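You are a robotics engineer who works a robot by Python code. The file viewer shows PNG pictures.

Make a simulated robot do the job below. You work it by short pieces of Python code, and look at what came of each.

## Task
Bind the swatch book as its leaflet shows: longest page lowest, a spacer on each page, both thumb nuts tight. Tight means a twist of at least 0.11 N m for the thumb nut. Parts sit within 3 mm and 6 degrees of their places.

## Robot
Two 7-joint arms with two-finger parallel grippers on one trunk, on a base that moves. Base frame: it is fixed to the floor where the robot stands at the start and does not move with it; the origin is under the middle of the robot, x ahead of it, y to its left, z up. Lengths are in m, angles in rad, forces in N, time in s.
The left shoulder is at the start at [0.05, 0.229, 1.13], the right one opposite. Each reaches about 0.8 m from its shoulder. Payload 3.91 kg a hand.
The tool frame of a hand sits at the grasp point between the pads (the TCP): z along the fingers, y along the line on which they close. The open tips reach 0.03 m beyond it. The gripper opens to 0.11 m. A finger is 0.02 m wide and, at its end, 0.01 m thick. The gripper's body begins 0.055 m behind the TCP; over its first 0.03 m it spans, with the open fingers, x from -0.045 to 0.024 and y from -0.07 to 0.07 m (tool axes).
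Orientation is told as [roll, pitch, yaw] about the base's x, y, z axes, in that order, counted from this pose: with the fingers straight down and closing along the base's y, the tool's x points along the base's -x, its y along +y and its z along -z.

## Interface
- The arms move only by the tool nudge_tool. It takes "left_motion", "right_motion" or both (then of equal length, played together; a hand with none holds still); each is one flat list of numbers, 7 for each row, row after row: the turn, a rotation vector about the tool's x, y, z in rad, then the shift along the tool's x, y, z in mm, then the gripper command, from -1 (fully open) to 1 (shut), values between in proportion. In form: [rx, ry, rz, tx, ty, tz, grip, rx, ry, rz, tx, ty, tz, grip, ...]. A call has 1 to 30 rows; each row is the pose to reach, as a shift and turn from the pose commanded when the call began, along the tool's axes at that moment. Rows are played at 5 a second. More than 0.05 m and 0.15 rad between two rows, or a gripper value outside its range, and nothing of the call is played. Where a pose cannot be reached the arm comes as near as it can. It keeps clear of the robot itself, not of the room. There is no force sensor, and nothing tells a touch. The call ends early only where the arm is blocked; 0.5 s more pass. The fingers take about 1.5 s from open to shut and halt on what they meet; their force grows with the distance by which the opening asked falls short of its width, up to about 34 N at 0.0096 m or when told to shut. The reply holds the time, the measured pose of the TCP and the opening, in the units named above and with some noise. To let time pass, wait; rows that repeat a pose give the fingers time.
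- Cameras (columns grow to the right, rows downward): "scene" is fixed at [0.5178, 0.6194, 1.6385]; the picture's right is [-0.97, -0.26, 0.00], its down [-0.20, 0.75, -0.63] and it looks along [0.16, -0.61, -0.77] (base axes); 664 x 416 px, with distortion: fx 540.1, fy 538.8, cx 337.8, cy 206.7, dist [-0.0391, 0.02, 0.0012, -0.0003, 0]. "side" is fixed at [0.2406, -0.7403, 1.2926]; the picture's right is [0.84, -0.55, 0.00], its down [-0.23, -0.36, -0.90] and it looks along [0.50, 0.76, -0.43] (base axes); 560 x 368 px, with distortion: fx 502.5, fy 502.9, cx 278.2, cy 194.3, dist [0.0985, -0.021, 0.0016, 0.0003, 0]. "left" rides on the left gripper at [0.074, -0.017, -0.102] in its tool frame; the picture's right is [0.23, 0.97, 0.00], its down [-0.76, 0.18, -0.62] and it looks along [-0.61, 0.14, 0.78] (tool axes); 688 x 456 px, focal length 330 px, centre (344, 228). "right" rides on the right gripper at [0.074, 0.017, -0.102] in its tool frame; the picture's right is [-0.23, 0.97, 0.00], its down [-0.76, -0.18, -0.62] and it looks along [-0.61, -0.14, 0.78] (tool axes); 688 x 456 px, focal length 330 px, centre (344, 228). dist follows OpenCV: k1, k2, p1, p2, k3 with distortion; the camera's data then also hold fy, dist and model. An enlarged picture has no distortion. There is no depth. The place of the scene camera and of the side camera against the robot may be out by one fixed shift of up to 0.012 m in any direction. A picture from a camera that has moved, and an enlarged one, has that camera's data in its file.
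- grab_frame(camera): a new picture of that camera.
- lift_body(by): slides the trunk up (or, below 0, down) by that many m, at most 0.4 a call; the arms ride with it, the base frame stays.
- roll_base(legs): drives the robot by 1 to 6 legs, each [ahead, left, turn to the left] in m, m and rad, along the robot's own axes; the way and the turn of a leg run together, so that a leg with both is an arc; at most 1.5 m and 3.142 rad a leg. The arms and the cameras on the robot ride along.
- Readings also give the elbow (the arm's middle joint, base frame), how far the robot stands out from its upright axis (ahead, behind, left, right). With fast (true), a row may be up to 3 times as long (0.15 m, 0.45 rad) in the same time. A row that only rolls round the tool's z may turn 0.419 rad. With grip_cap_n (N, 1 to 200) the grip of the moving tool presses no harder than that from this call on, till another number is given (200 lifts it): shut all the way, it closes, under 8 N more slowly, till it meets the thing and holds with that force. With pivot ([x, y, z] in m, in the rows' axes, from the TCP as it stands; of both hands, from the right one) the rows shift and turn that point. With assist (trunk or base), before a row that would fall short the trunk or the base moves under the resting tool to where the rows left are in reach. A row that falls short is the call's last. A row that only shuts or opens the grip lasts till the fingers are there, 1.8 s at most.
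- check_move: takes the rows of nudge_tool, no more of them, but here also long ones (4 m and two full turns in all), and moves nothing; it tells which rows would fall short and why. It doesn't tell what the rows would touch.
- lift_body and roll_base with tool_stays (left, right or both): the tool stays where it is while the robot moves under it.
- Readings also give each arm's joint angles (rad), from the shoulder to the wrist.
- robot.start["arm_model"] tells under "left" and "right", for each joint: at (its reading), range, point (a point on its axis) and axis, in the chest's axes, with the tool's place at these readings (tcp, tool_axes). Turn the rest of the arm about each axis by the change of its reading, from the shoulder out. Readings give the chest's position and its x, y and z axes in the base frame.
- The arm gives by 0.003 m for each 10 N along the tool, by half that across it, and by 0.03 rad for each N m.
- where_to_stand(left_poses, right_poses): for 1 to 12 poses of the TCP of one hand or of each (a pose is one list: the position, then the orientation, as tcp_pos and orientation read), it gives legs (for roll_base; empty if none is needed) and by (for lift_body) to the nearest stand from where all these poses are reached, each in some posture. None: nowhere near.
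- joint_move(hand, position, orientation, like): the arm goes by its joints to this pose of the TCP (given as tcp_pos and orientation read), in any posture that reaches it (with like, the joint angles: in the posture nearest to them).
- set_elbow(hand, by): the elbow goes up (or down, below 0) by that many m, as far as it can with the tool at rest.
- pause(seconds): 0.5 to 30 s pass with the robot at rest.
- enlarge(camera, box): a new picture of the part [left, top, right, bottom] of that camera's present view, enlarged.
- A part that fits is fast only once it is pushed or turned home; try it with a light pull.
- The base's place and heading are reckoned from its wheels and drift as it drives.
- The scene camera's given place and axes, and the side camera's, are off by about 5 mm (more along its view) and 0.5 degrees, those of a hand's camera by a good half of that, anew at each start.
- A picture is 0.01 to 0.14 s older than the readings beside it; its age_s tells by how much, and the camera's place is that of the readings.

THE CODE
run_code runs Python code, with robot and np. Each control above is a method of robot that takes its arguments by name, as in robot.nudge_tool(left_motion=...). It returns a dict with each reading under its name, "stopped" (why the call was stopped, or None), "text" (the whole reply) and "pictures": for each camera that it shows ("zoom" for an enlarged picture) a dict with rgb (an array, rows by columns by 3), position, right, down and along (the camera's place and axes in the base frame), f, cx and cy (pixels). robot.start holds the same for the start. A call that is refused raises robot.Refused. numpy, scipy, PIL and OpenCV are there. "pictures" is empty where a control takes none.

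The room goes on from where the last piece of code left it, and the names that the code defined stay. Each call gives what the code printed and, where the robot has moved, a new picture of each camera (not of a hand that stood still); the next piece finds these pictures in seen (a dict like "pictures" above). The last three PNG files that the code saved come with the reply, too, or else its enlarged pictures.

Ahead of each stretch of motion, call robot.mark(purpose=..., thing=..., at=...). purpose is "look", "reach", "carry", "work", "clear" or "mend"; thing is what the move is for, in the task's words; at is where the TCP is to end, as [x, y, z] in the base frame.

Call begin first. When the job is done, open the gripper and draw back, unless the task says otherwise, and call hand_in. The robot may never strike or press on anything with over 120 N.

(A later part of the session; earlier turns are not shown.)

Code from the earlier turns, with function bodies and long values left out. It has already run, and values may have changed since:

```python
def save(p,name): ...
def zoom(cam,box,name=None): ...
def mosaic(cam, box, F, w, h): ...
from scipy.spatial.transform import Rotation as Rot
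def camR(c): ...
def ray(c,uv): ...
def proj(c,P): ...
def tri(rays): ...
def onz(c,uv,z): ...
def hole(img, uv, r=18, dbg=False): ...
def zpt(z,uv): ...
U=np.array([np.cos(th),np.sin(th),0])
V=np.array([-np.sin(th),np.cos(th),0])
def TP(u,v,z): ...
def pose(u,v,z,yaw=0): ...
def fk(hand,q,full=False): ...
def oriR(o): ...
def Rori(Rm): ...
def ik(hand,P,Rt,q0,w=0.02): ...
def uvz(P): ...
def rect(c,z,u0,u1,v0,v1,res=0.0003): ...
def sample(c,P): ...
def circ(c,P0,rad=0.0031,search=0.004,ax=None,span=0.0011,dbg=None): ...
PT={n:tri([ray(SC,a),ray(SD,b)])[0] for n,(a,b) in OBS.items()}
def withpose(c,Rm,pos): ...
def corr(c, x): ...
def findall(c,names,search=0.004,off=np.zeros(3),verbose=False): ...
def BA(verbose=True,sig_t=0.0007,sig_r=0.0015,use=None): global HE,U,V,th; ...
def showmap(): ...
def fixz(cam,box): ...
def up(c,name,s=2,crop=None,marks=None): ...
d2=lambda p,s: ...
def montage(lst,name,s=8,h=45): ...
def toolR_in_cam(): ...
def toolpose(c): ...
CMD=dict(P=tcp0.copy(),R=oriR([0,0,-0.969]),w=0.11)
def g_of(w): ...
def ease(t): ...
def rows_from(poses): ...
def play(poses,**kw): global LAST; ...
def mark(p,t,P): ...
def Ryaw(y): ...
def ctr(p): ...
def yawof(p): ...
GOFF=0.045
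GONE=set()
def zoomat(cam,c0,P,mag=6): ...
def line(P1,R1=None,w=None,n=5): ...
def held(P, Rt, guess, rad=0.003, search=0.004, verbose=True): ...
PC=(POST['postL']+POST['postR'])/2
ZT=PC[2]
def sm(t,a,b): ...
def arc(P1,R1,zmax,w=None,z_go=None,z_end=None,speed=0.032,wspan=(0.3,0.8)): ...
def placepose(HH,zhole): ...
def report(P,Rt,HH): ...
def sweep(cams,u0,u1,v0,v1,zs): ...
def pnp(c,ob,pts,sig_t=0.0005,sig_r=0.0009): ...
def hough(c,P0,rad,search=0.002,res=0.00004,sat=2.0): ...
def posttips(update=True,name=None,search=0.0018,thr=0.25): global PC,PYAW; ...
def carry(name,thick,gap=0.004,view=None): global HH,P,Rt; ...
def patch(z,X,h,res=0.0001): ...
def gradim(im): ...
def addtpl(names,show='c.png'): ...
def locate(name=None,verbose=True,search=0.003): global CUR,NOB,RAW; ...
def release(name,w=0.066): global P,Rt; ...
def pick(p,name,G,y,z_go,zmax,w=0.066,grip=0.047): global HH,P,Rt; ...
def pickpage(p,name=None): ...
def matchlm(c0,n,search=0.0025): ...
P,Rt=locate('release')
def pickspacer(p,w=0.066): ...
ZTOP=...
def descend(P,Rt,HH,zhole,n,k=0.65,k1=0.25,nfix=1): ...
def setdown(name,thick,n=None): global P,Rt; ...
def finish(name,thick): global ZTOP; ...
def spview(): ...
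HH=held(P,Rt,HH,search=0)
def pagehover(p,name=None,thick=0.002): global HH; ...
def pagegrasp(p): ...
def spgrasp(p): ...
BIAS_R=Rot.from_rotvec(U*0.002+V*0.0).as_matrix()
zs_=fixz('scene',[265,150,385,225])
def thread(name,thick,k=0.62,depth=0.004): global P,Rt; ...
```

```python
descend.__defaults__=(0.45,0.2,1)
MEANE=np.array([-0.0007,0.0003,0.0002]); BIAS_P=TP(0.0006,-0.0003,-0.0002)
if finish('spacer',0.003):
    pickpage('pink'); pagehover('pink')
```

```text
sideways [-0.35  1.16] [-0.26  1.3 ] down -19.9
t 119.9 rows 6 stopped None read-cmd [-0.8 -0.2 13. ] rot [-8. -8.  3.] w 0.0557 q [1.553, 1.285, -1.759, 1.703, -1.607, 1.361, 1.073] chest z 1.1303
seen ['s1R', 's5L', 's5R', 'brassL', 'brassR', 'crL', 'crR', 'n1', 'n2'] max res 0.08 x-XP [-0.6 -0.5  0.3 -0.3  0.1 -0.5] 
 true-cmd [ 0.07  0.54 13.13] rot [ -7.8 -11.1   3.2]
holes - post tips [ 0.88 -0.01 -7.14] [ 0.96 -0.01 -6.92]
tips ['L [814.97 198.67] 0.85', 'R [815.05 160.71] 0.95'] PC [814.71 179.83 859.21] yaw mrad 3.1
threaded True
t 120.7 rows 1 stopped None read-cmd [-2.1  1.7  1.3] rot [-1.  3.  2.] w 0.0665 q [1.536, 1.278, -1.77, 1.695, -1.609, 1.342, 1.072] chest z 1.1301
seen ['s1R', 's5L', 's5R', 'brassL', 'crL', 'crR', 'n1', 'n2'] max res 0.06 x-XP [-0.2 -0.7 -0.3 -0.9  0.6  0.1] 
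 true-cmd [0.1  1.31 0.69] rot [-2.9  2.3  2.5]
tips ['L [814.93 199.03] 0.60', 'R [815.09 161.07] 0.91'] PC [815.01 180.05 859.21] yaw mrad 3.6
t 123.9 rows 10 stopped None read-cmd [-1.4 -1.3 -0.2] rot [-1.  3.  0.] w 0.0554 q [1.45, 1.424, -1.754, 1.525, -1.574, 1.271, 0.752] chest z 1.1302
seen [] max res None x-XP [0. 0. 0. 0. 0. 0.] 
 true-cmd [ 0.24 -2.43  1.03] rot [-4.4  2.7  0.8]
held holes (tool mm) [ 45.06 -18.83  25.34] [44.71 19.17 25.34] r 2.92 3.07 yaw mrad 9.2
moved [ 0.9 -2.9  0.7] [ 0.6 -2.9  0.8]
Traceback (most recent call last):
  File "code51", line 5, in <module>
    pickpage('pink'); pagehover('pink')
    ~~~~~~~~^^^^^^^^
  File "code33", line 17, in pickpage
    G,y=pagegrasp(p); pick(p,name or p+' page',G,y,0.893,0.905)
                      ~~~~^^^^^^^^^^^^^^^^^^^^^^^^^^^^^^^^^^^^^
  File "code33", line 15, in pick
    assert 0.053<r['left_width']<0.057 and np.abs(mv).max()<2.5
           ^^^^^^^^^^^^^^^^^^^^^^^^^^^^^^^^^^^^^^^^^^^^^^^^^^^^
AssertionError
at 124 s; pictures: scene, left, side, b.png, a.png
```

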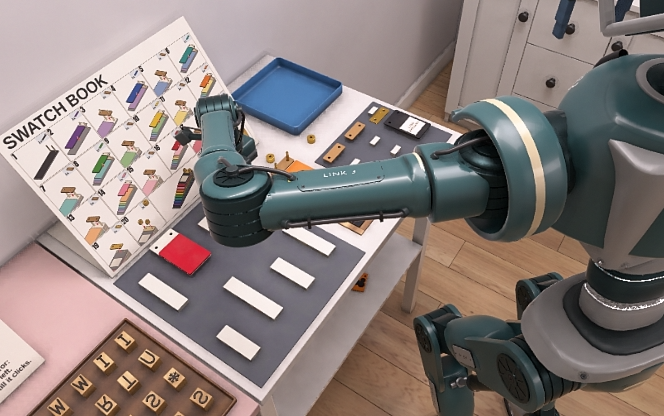

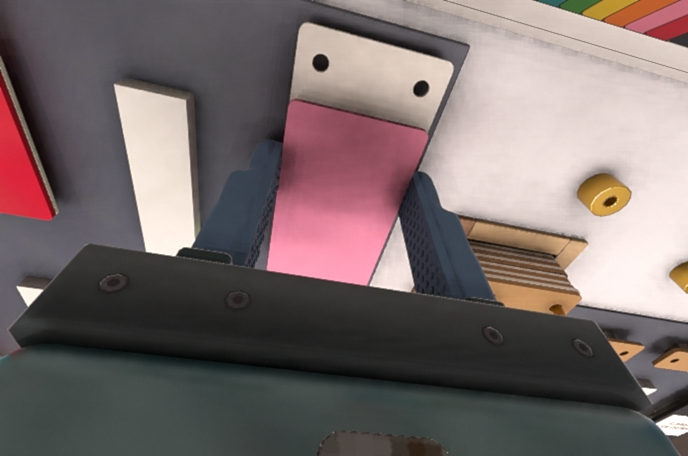

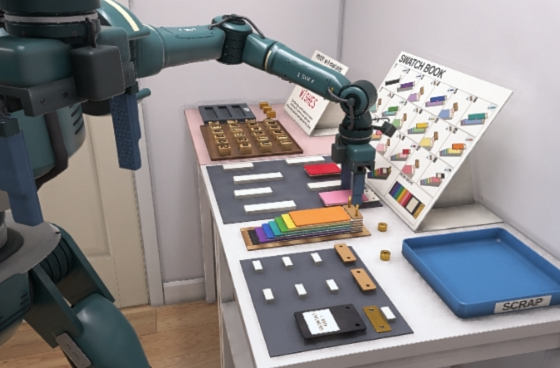

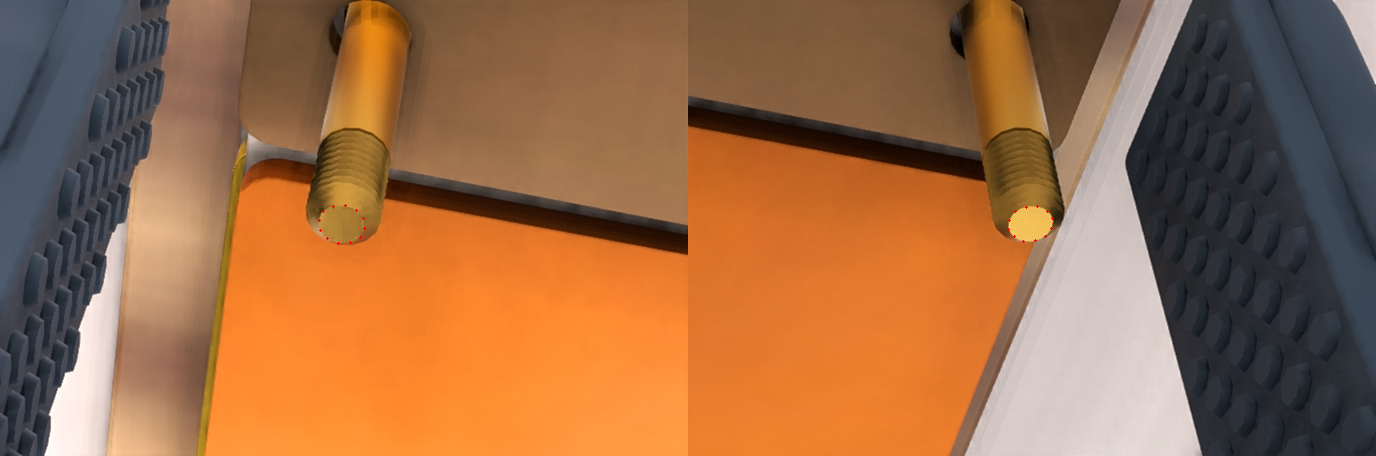

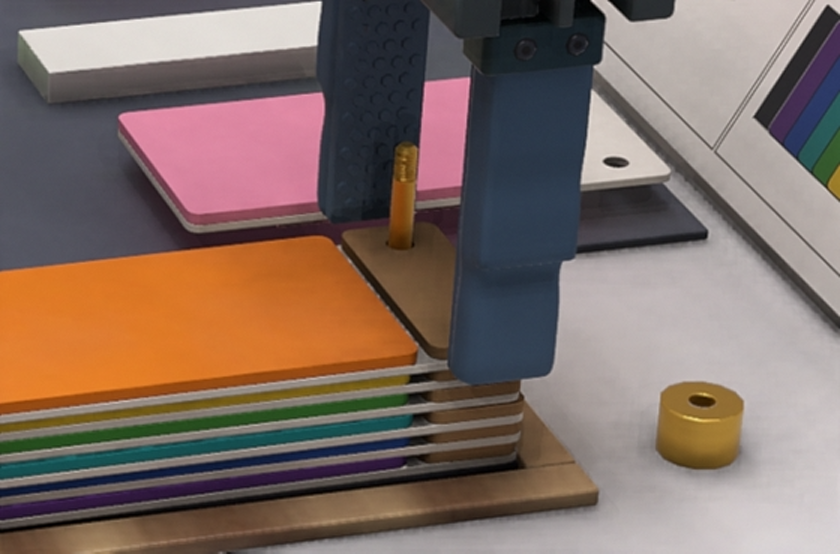

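```python
def finish(name,thick):
    global ZTOP
    ok=setdown(name,thick); ez=(P-CMD['P'])[2]; print('threaded',ok,'z error',round(ez*1000,1))
    ok=ok and ez<0.003
    if ok: release(name); ZTOP+=thick
    up(fixz('side',[305,180,398,241]),'a.png',1.5)
    return ok
print(ZTOP)
pagehover('pink')
up(fixz('side',[290,172,383,233]),'a.png',1.5)
```

```text
0.8350000000000001
t 125.9 rows 8 stopped None read-cmd [-3.8 -0.2  1.5] rot [-2. -4. -3.] w 0.0554 q [1.658, 1.36, -1.822, 1.918, -1.613, 1.408, 1.218] chest z 1.1264
seen ['s1L', 's1R', 's5L', 's5R', 'coverL', 'coverR', 'brassL', 'matBL', 'n2'] max res 0.08 x-XP [ 0.2 -0.1 -0.4 -0.2  0.5 -1.3] 
 true-cmd [-2.74 -0.61  0.86] rot [-3.2 -1.9 -2. ]
held holes (tool mm) [ 44.88 -18.85  25.29] [44.72 19.15 25.29] r 3.04 3.07 yaw mrad 4.2
holes - post tips [-2.05 -1.03  5.22] [-2.13 -1.03  5.27]
tips ['L [815.02 199.01] 0.33', 'R [815.16 161.09] 0.22'] PC [815.01 180.05 859.21] yaw mrad 3.6
holes - post tips [-2.23 -1.    5.28] [-2.12 -1.    5.32]
at 126 s; pictures: scene, left, side, b.png, a.png
```

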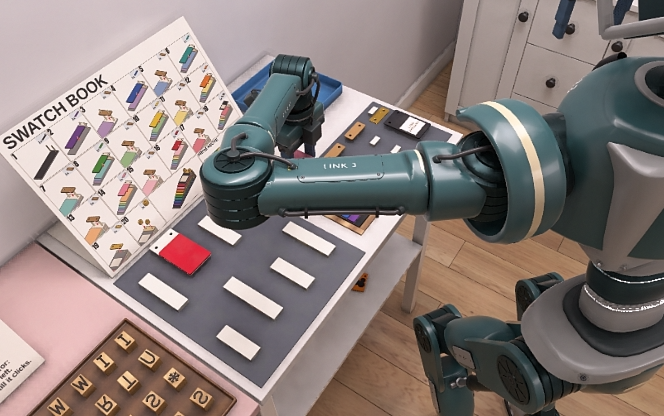

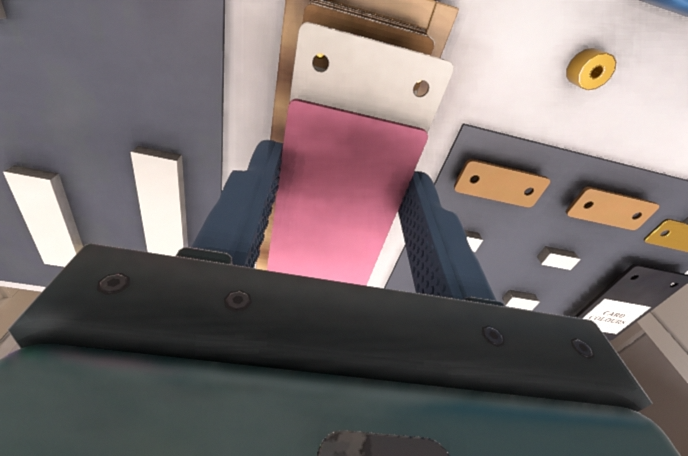

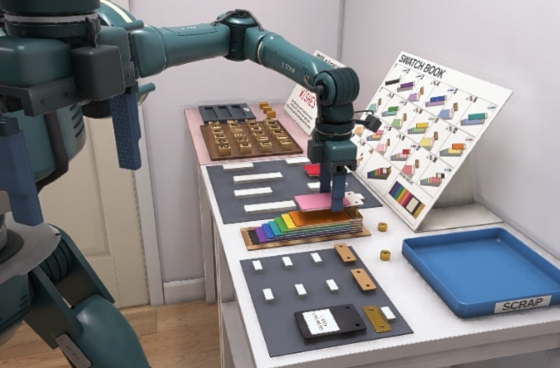

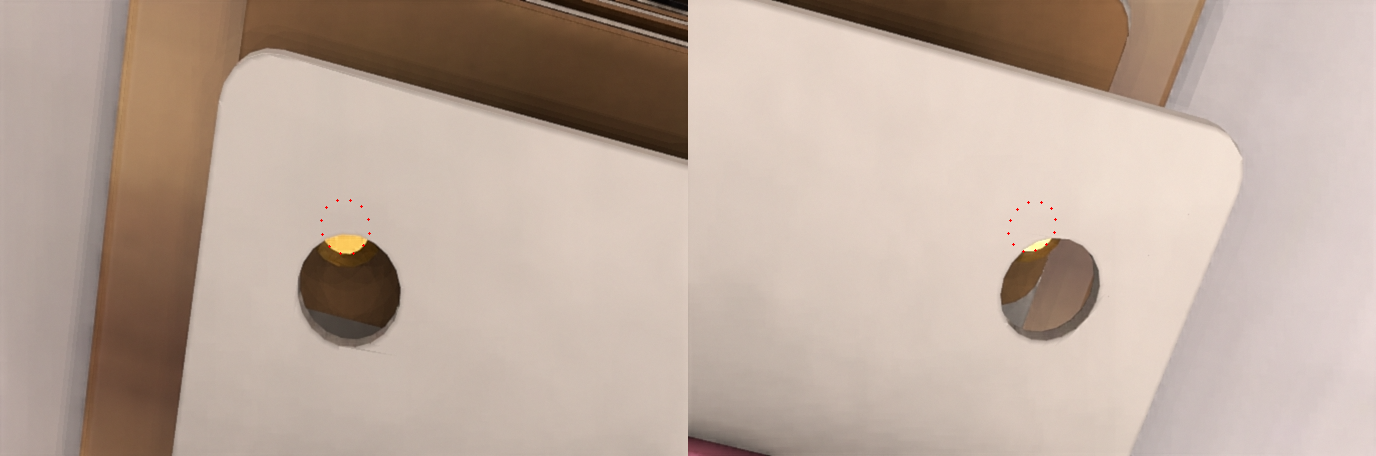

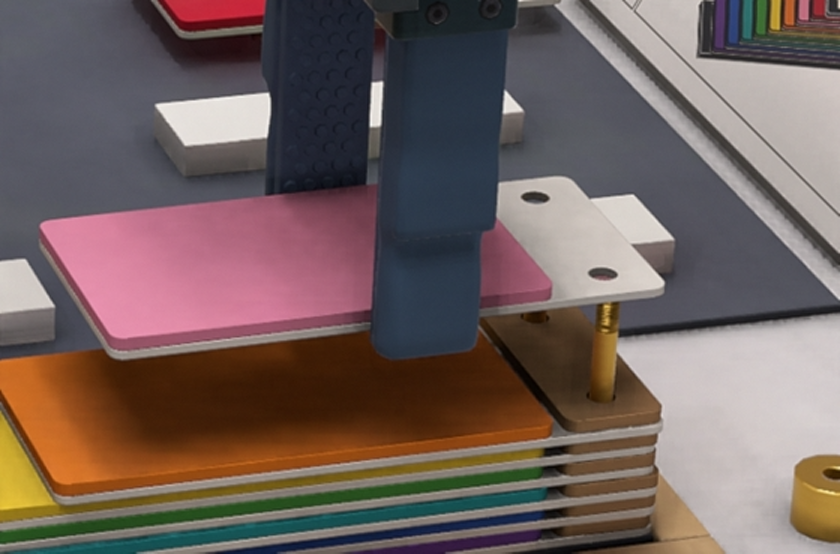

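```python
thread('pink page',0.002,k=0.55,depth=0.0028)
up(fixz('side',[305,180,398,241]),'b.png',1.5)
```

```text
sideways [1.26 0.67] [1.26 0.67] down -5.8
t 126.9 rows 4 stopped None read-cmd [-2.3  0.7  1.8] rot [-2. -4. -1.] w 0.0554 q [1.648, 1.358, -1.826, 1.901, -1.618, 1.395, 1.204] chest z 1.1264
seen ['s1L', 's1R', 's5L', 's5R', 'coverL', 'coverR', 'brassL', 'matBL', 'n2'] max res 0.06 x-XP [-0.5  0.2 -1.1 -0.6  0.7  0.2] 
 true-cmd [-0.67  0.44  1.21] rot [-2.9 -2.1 -0.5]
holes - post tips [ 1.11  0.71 -0.17] [ 1.21  0.71 -0.13]
tips ['L [815.34 199.05] 0.94', 'R [815.52 161.09] 0.96'] PC [815.43 180.07 859.21] yaw mrad 4.1
at 127 s; pictures: scene, left, side, a.png, b.png
```

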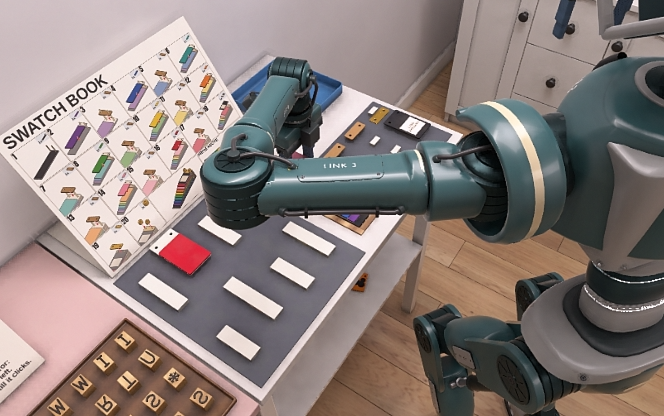

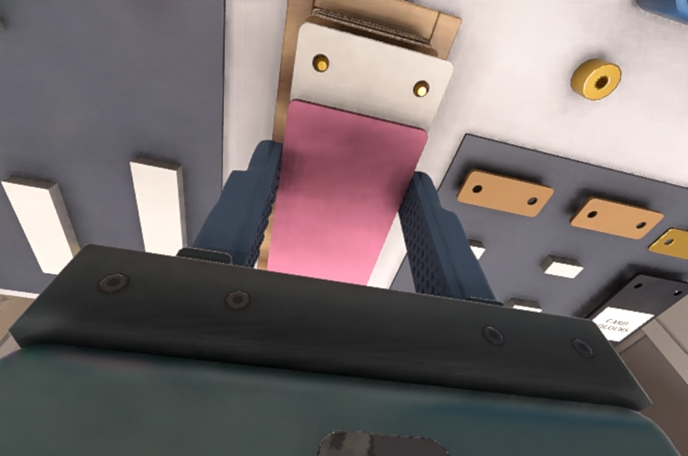

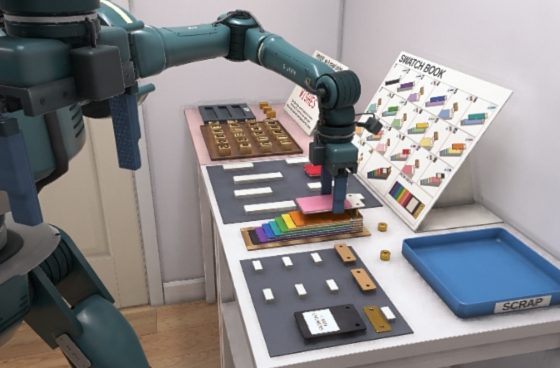

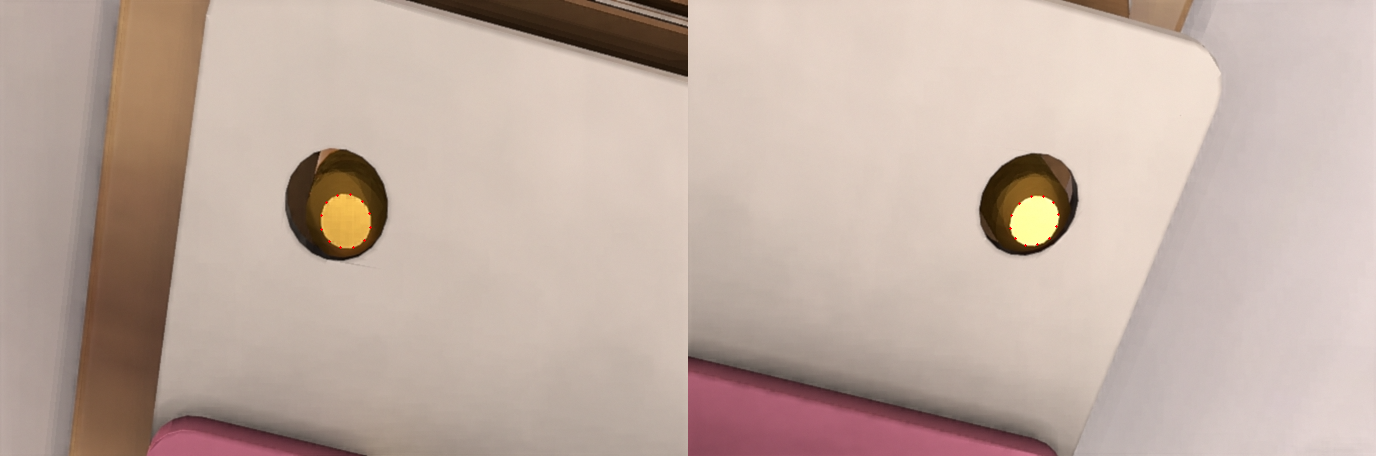

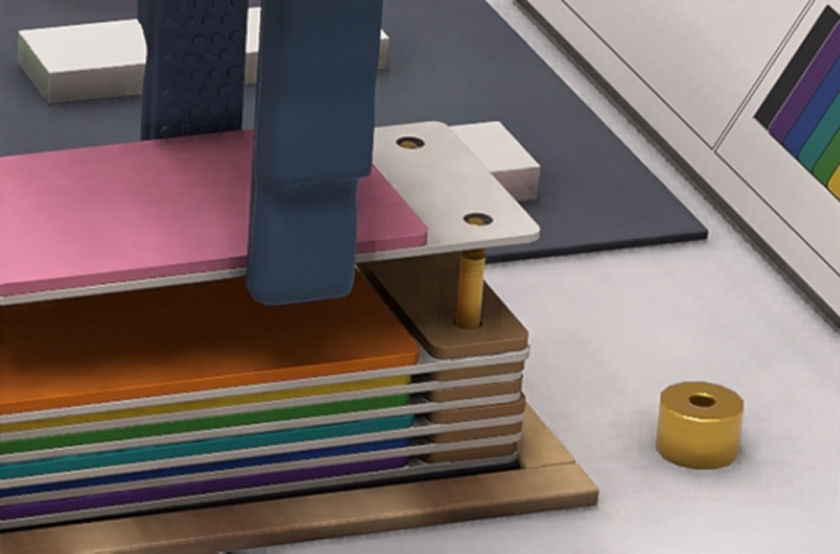

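```python
descend.__defaults__=(0.27,0.15,1)
MEANE=np.array([-0.0007,0.0003,0.0004])
import inspect
def pick(p,name,G,y,z_go,zmax,w=0.066,grip=0.047):
    global P,Rt,HH
    G=G-TP(*MEANE)
    ps=arc(G,BIAS_R@Ryaw(y),zmax,w=w,z_go=z_go,z_end=G[2]+0.020,speed=0.028)
    ps.append((ps[-1][0],ps[-1][1],grip))
    t=robot.check_move(left_motion=rows_from(ps))['text']
    if t!='every row is in reach': raise RuntimeError(t)
    mark('reach',name,G); r=play(ps); GONE.add(p)
    P,Rt=locate('pick '+p)
    HH=held(P,Rt,{s_:Rt.T@(PT[p+s_]-P) for s_ in 'LR'})
    mv=[(uvz(P+Rt@HH[s_]-PT[p+s_])*1000).round(1) for s_ in 'LR']; print('moved',*mv)
    assert 0.053<r['left_width']<0.057 and np.abs(mv).max()<4 and HH['L'][2]<0.0275
def carry(name,thick,gap=0.004,view=None):
    global HH,P,Rt
    Pp,Rp=placepose(HH,ZT+thick+gap); Pp=Pp+BIAS_P
    ps=arc(Pp+[0,0,0.003],BIAS_R@Rp,Pp[2]+0.020,z_go=CMD['P'][2]+0.018,z_end=Pp[2]+0.014,speed=0.028)
    ps[-1]=(Pp+[0,0,0.0018],ps[-1][1],ps[-1][2]); ps.append((Pp,ps[-1][1],ps[-1][2]))
    mark('carry',name,Pp); play(ps)
    P,Rt=locate(view)
    H2=held(P,Rt,HH,search=0.002)
    if H2 is not None:
        dd=max(np.linalg.norm(H2[s_]-HH[s_]) for s_ in 'LR')
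        if dd>0.0007: print('!! held holes changed by',round(dd*1000,2)); HH=H2
    return report(P,Rt,HH)
if finish('pink page',0.002):
    pickspacer('s5')
    carry('spacer',0.003,gap=0.0025,view='spacer hover'); spview()
```

```text
sideways [-0.72 -0.53] [-0.71 -0.52] down -17.9
t 128.5 rows 6 stopped None read-cmd [-2.1  0.7  5.8] rot [-11. -13.   1.] w 0.0554 q [1.614, 1.351, -1.834, 1.901, -1.648, 1.351, 1.215] chest z 1.1271
seen ['s1L', 's1R', 's5L', 's5R', 'coverL', 'brassL', 'matBL', 'n2'] max res 0.1 x-XP [ 0.8 -1.  -0.6  0.4 -0.8  0.7] 
 true-cmd [-0.12 -0.56  6.05] rot [ -6.6 -16.1   0.3]
holes - post tips [  0.89  -0.95 -12.63] [  0.96  -0.95 -12.46]
tips ['L [815.39 198.87] 0.92', 'R [815.55 160.95] 0.94'] PC [815.43 180.07 859.21] yaw mrad 4.1
threaded True z error 6.0
at 129 s; pictures: scene, left, side, b.png, a.png
```

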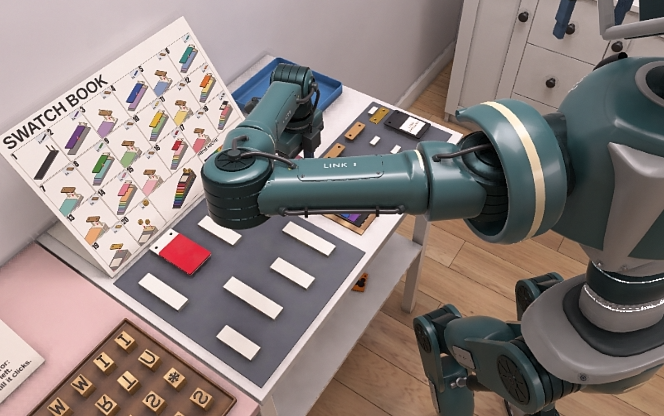

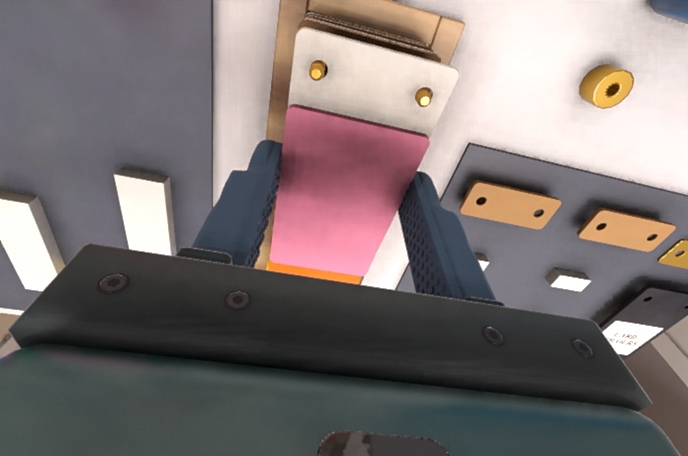

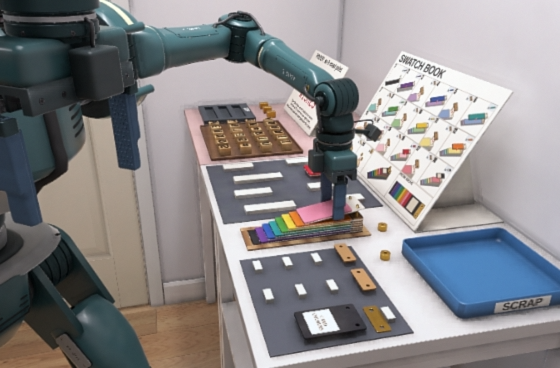

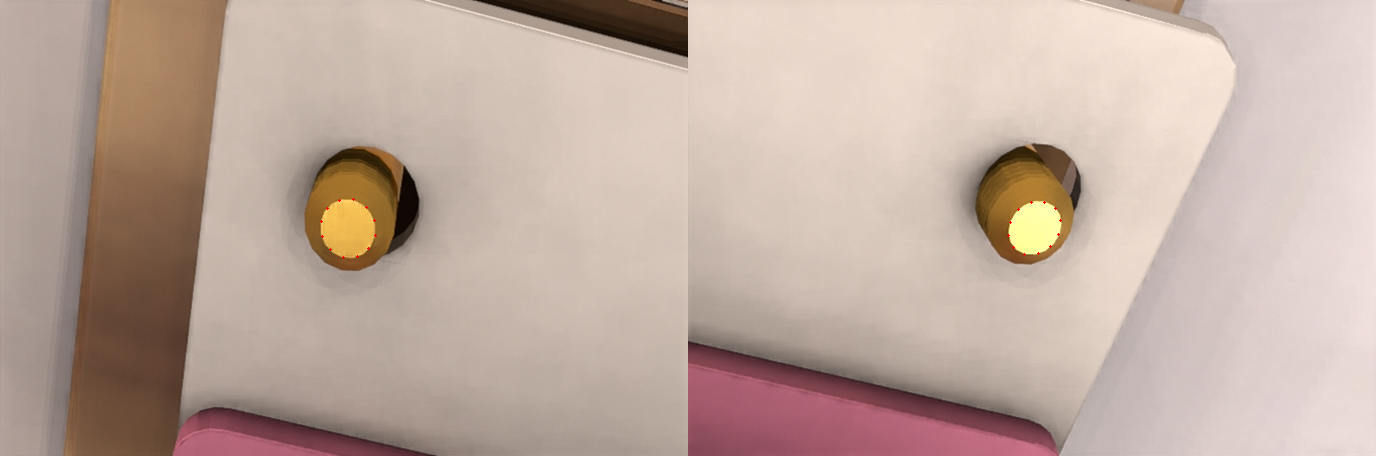

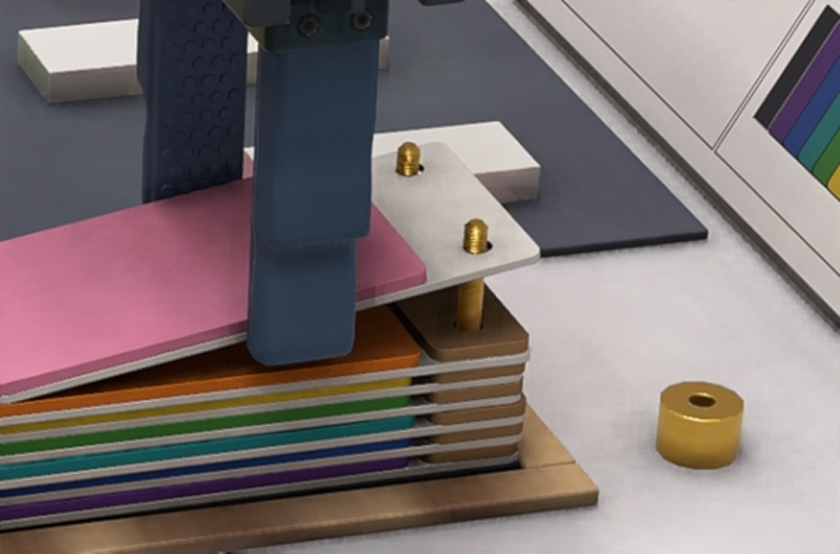

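```python
tgt=CMD['P']+TP(-0.0002,0.0007,0.005)
mark('mend','pink page',tgt); play(line(tgt,n=3))
P,Rt=locate('mend'); report(P,Rt,HH); posttips(name='b.png',thr=0.45)
up(fixz('side',[290,180,383,241]),'a.png',1.5)
```

```text
t 129.6 rows 3 stopped None read-cmd [-1.9  0.8 -0.1] rot [-2. -2.  3.] w 0.0554 q [1.614, 1.351, -1.833, 1.895, -1.634, 1.36, 1.21] chest z 1.1259
seen ['s1L', 's1R', 's5L', 's5R', 'coverL', 'matBL', 'n2'] max res 0.13 x-XP [ 0.5  0.9 -0.1  0.9  0.1 -0.7] 
 true-cmd [-0.48 -0.03  0.54] rot [-4.3 -1.9  1.9]
holes - post tips [ -0.06   0.42 -13.74] [  0.06   0.42 -13.65]
tips ['L [815.39 198.99] 0.89', 'R [815.59 160.99] 0.95'] PC [815.49 179.99 859.21] yaw mrad 4.7
at 130 s; pictures: scene, side, b.png, a.png
```

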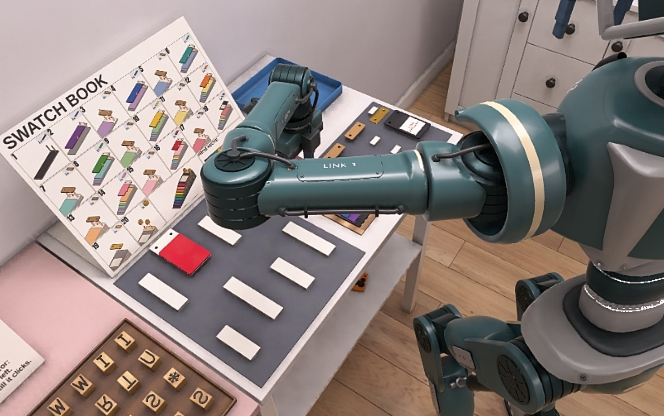

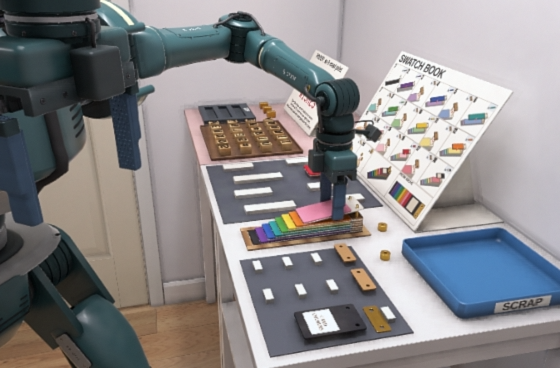

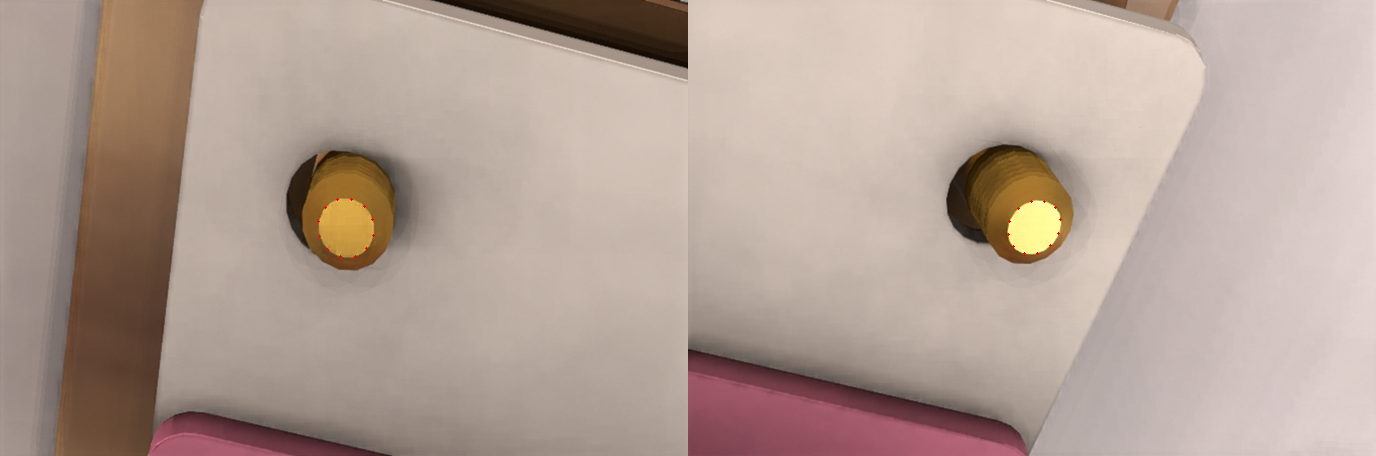

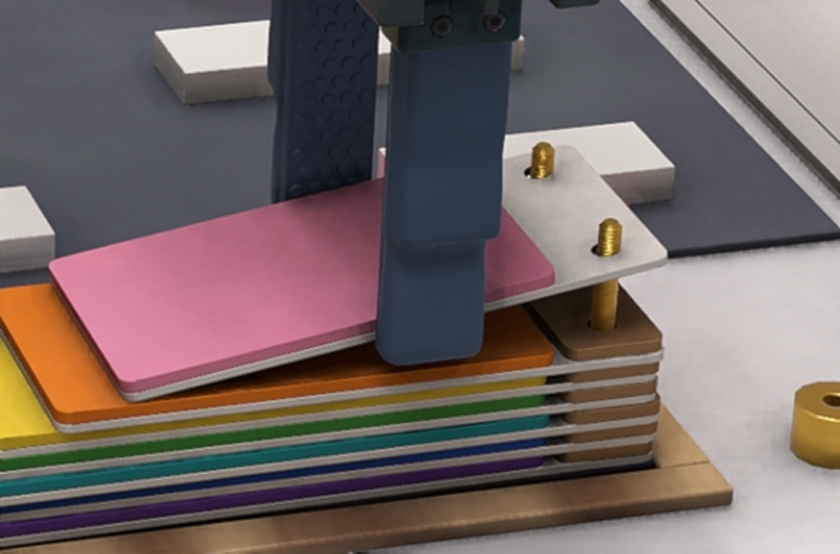

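```python
P0=CMD['P'].copy()
ps=[(P0+TP(0.00025,-0.0004,-dz),CMD['R'],CMD['w']) for dz in (0.0003,0.0018,0.004,0.0055)]
mark('mend','pink page',ps[-1][0]); play(ps)
P,Rt=locate('mend'); report(P,Rt,HH); posttips(name='b.png',thr=0.45)
up(fixz('side',[290,180,383,241]),'a.png',1.5)
```

```text
t 130.7 rows 4 stopped None read-cmd [-3.7  0.2  2.1] rot [ 3.  2. -2.] w 0.0555 q [1.604, 1.344, -1.834, 1.885, -1.634, 1.353, 1.204] chest z 1.1261
seen ['s1L', 's1R', 's5L', 's5R', 'coverL', 'matBL', 'n2'] max res 0.4 x-XP [-0.6  0.5  0.7 -0.2  0.4  0. ] 
 true-cmd [-0.    0.25  2.82] rot [-0.5  3.9 -0.1]
holes - post tips [  0.52   0.38 -17.14] [  0.54   0.38 -17.2 ]
tips ['L [815.4  199.07] 0.85', 'R [815.58 161.03] 0.94'] PC [815.49 180.05 859.21] yaw mrad 4.7
at 131 s; pictures: scene, left, side, b.png, a.png
```

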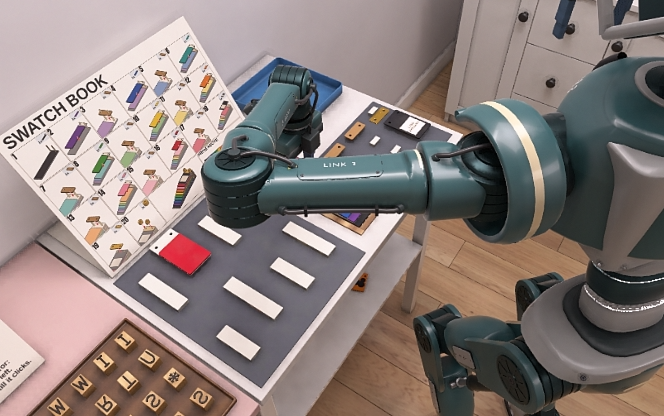

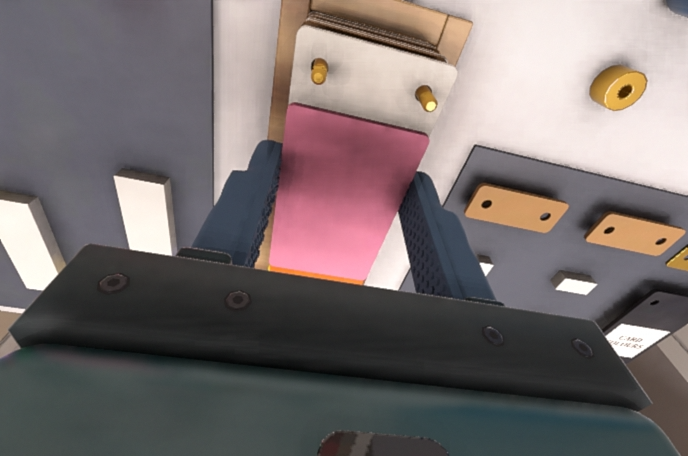

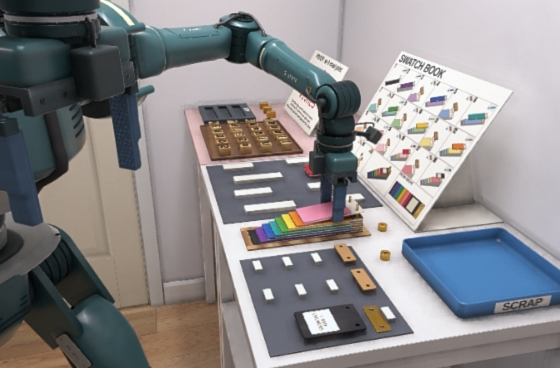

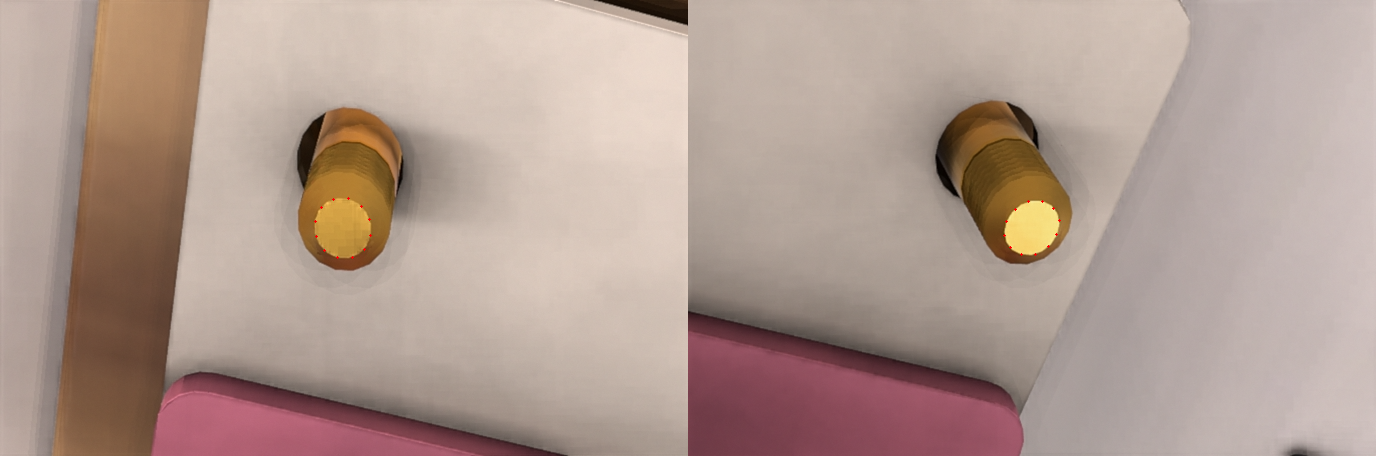

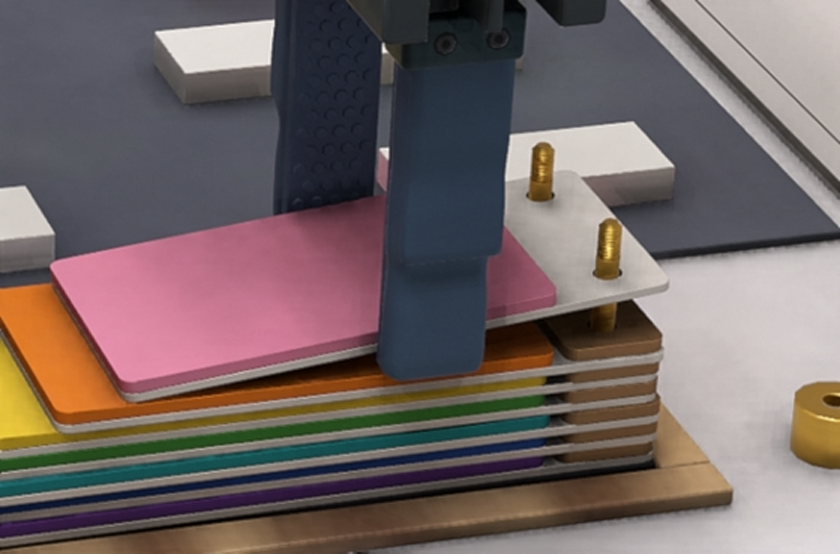

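```python
release('pink page'); ZTOP+=0.002
up(fixz('side',[290,180,383,241]),'a.png',1.5)
```

```text
t 131.3 rows 1 stopped None read-cmd [-1.8  0.7 -0.6] rot [ 3.  4. -2.] w 0.0663 q [1.6, 1.342, -1.838, 1.883, -1.635, 1.347, 1.204] chest z 1.126
seen ['s1L', 's1R', 's5L', 's5R', 'coverL', 'matBL', 'n2'] max res 0.37 x-XP [ 0.6  0.4 -0.1  0.6  0.7 -0.8] 
 true-cmd [-0.28  0.19 -0.31] rot [ 0.4  5.5 -0.9]
tips ['L [815.52 199.01] 0.81', 'R [815.7  160.97] 0.94'] PC [815.61 179.99 859.21] yaw mrad 4.7
at 132 s; pictures: scene, left, side, b.png, a.png
```

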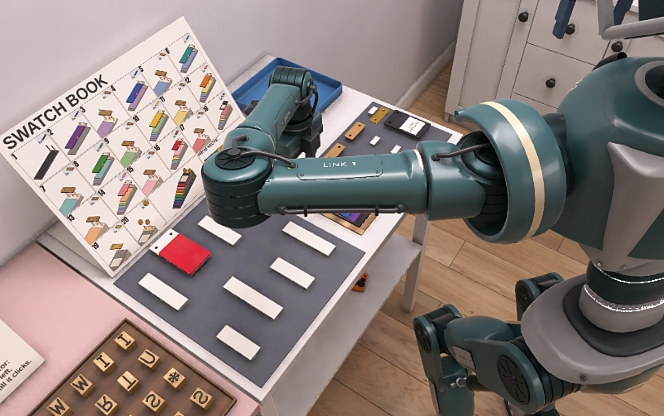

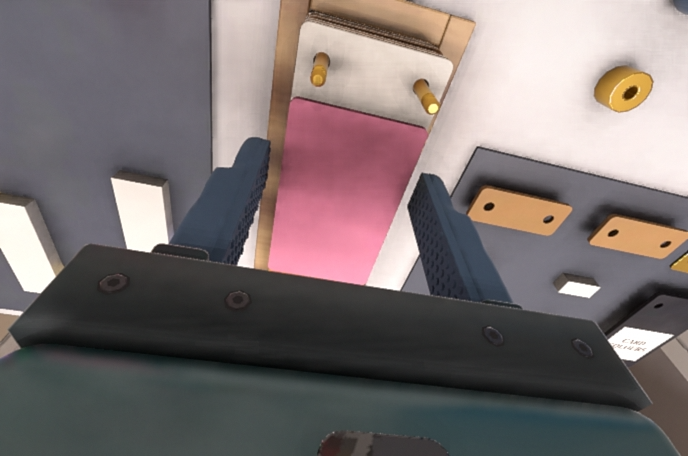

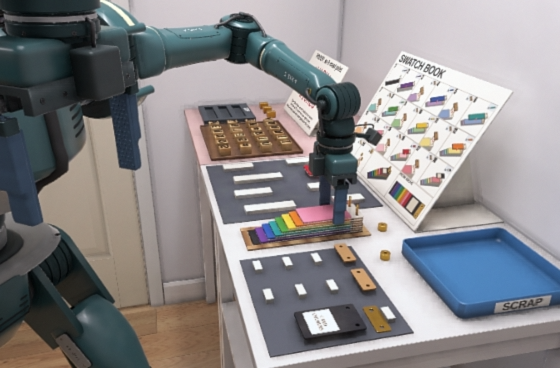

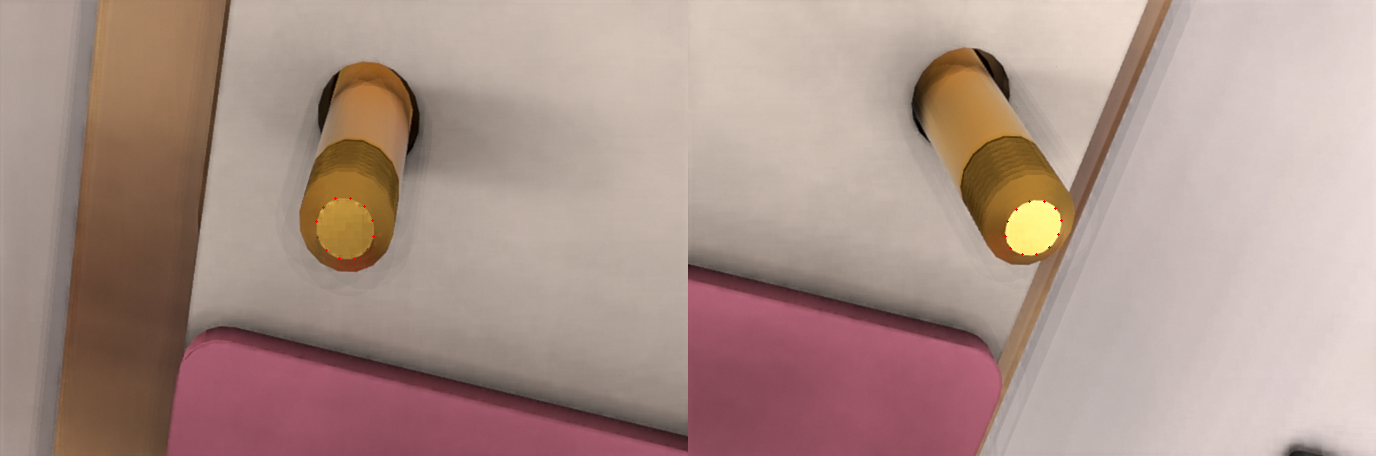

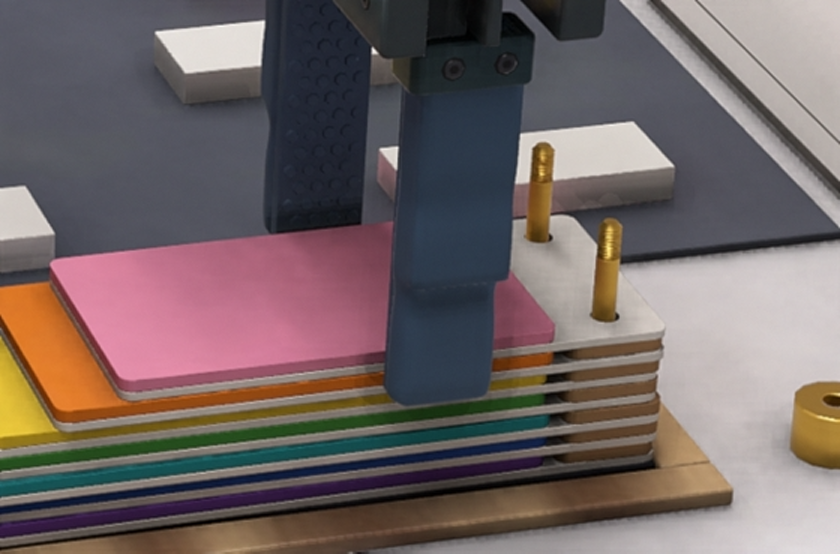

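```python
MEANE=np.array([-0.0006,0.0002,0.0003]); BIAS_P=TP(0.0006,-0.0002,-0.0002)
pickspacer('s5')
carry('spacer',0.003,gap=0.0025,view='spacer hover'); spview()
```

```text
t 134.8 rows 12 stopped None read-cmd [-3.9  2.  -0.8] rot [-0. -1. -2.] w 0.0554 q [1.503, 0.77, -1.784, 1.566, -1.62, 1.312, 1.456] chest z 1.1269
seen ['s1L', 's1R', 'coverR', 'brassL', 'brassR'] max res 0.03 x-XP [ 0.   0.1  0.2 -0.2 -0.4 -0.8] 
 true-cmd [-1.17  1.43  0.09] rot [-2.4  0.7 -0.5]
held holes (tool mm) [  0.5  -18.99  24.92] [ 0.79 19.01 24.92] r 3.07 3.06 yaw mrad -7.5
moved [-0.4  1.4  0.1] [-0.1  1.4  0.1]
t 137.5 rows 12 stopped None read-cmd [ 0.4 -0.8 -0.4] rot [-0. -1.  4.] w 0.0554 q [1.597, 1.288, -1.758, 1.71, -1.587, 1.412, 1.072] chest z 1.1269
seen ['s1R', 'coverL', 'brassL', 'brassR', 'crL', 'crR', 'n1', 'n2'] max res 0.13 x-XP [ 0.7  0.4  0.  -0.4 -0.  -1. ] 
 true-cmd [ 0.39 -0.24  0.36] rot [-2.2  2.3  4.1]
held holes (tool mm) [  0.52 -18.99  24.95] [ 0.8  19.01 24.95] r 3.09 3.09 yaw mrad -7.4
holes - post tips [ 0.85 -0.44  5.66] [ 1.01 -0.44  5.66]
at 138 s; pictures: scene, left, side, b.png
```

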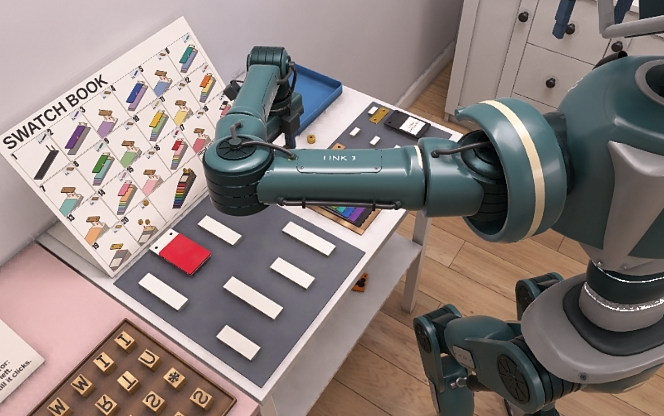

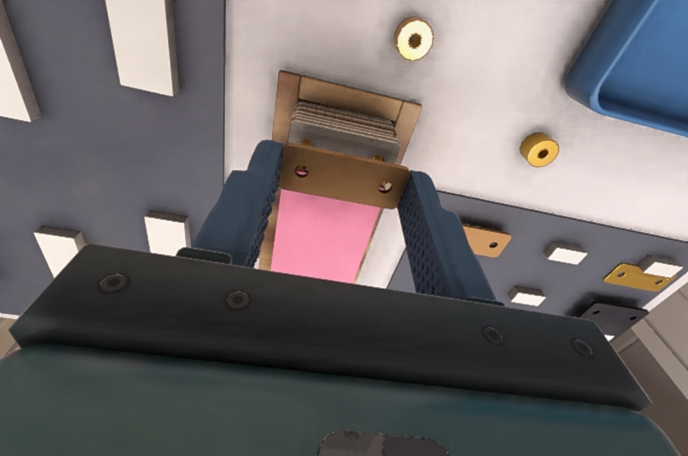

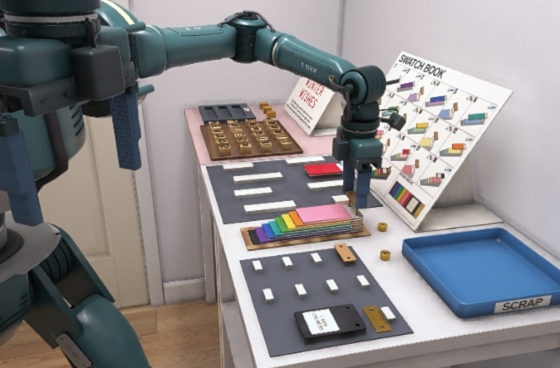

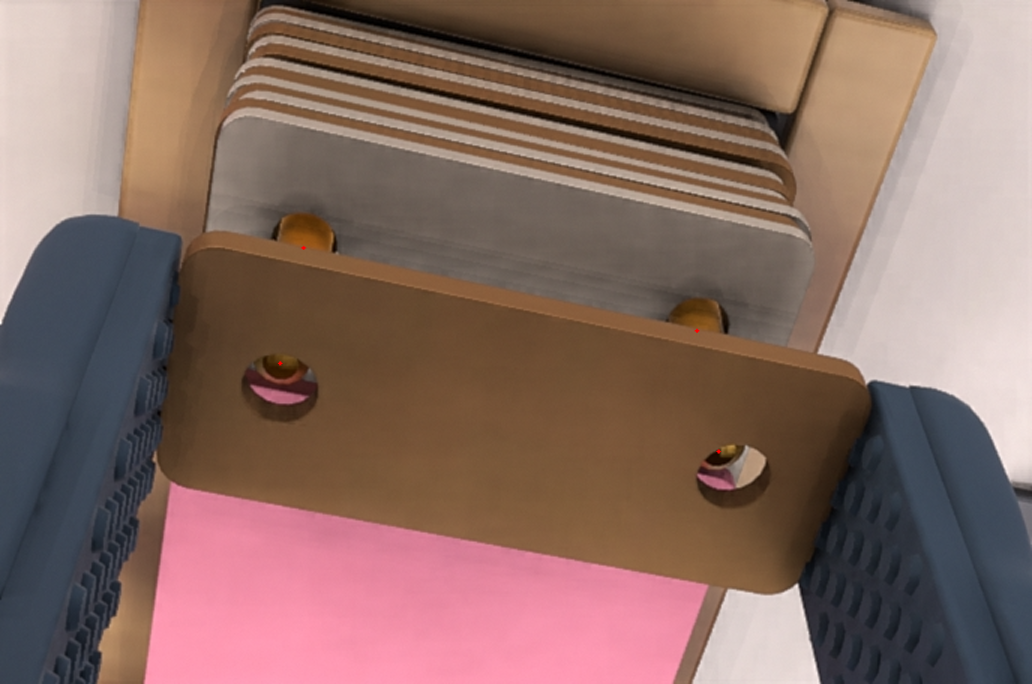

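```python
_descend=descend
def descend(P,Rt,HH,zhole,n,k=0.3,k1=0.2,nfix=1):
    sh=0.4*(TP(0.81505,0.1796,ZT)-PC); sh[2]=0
    return [(p_+sh,R_,w_) for p_,R_,w_ in _descend(P,Rt,HH,zhole,n,k,k1,nfix)]
if finish('spacer',0.003):
    pickpage('red'); pagehover('red')
```

```text
sideways [-0.24  0.14] [-0.14  0.09] down -21.9
t 138.9 rows 6 stopped None read-cmd [-1.2 -1.3  7.3] rot [ 1. -4. -5.] w 0.0554 q [1.566, 1.278, -1.765, 1.698, -1.602, 1.375, 1.063] chest z 1.1276
seen ['s1R', 'brassL', 'brassR', 'crL', 'crR', 'n1', 'n2'] max res 0.05 x-XP [ 0.1 -0.3 -0.3 -0.7 -0.1  0.8] 
 true-cmd [ 0.45 -0.35  7.34] rot [ 1.4 -2.  -3.4]
holes - post tips [ 0.81 -0.52 -9.23] [ 0.59 -0.52 -9.36]
tips ['L [815.76 199.07] 0.88', 'R [815.78 161.07] 0.94'] PC [815.61 179.99 859.21] yaw mrad 4.7
threaded True z error 7.3
at 140 s; pictures: scene, left, side, b.png, a.png
```

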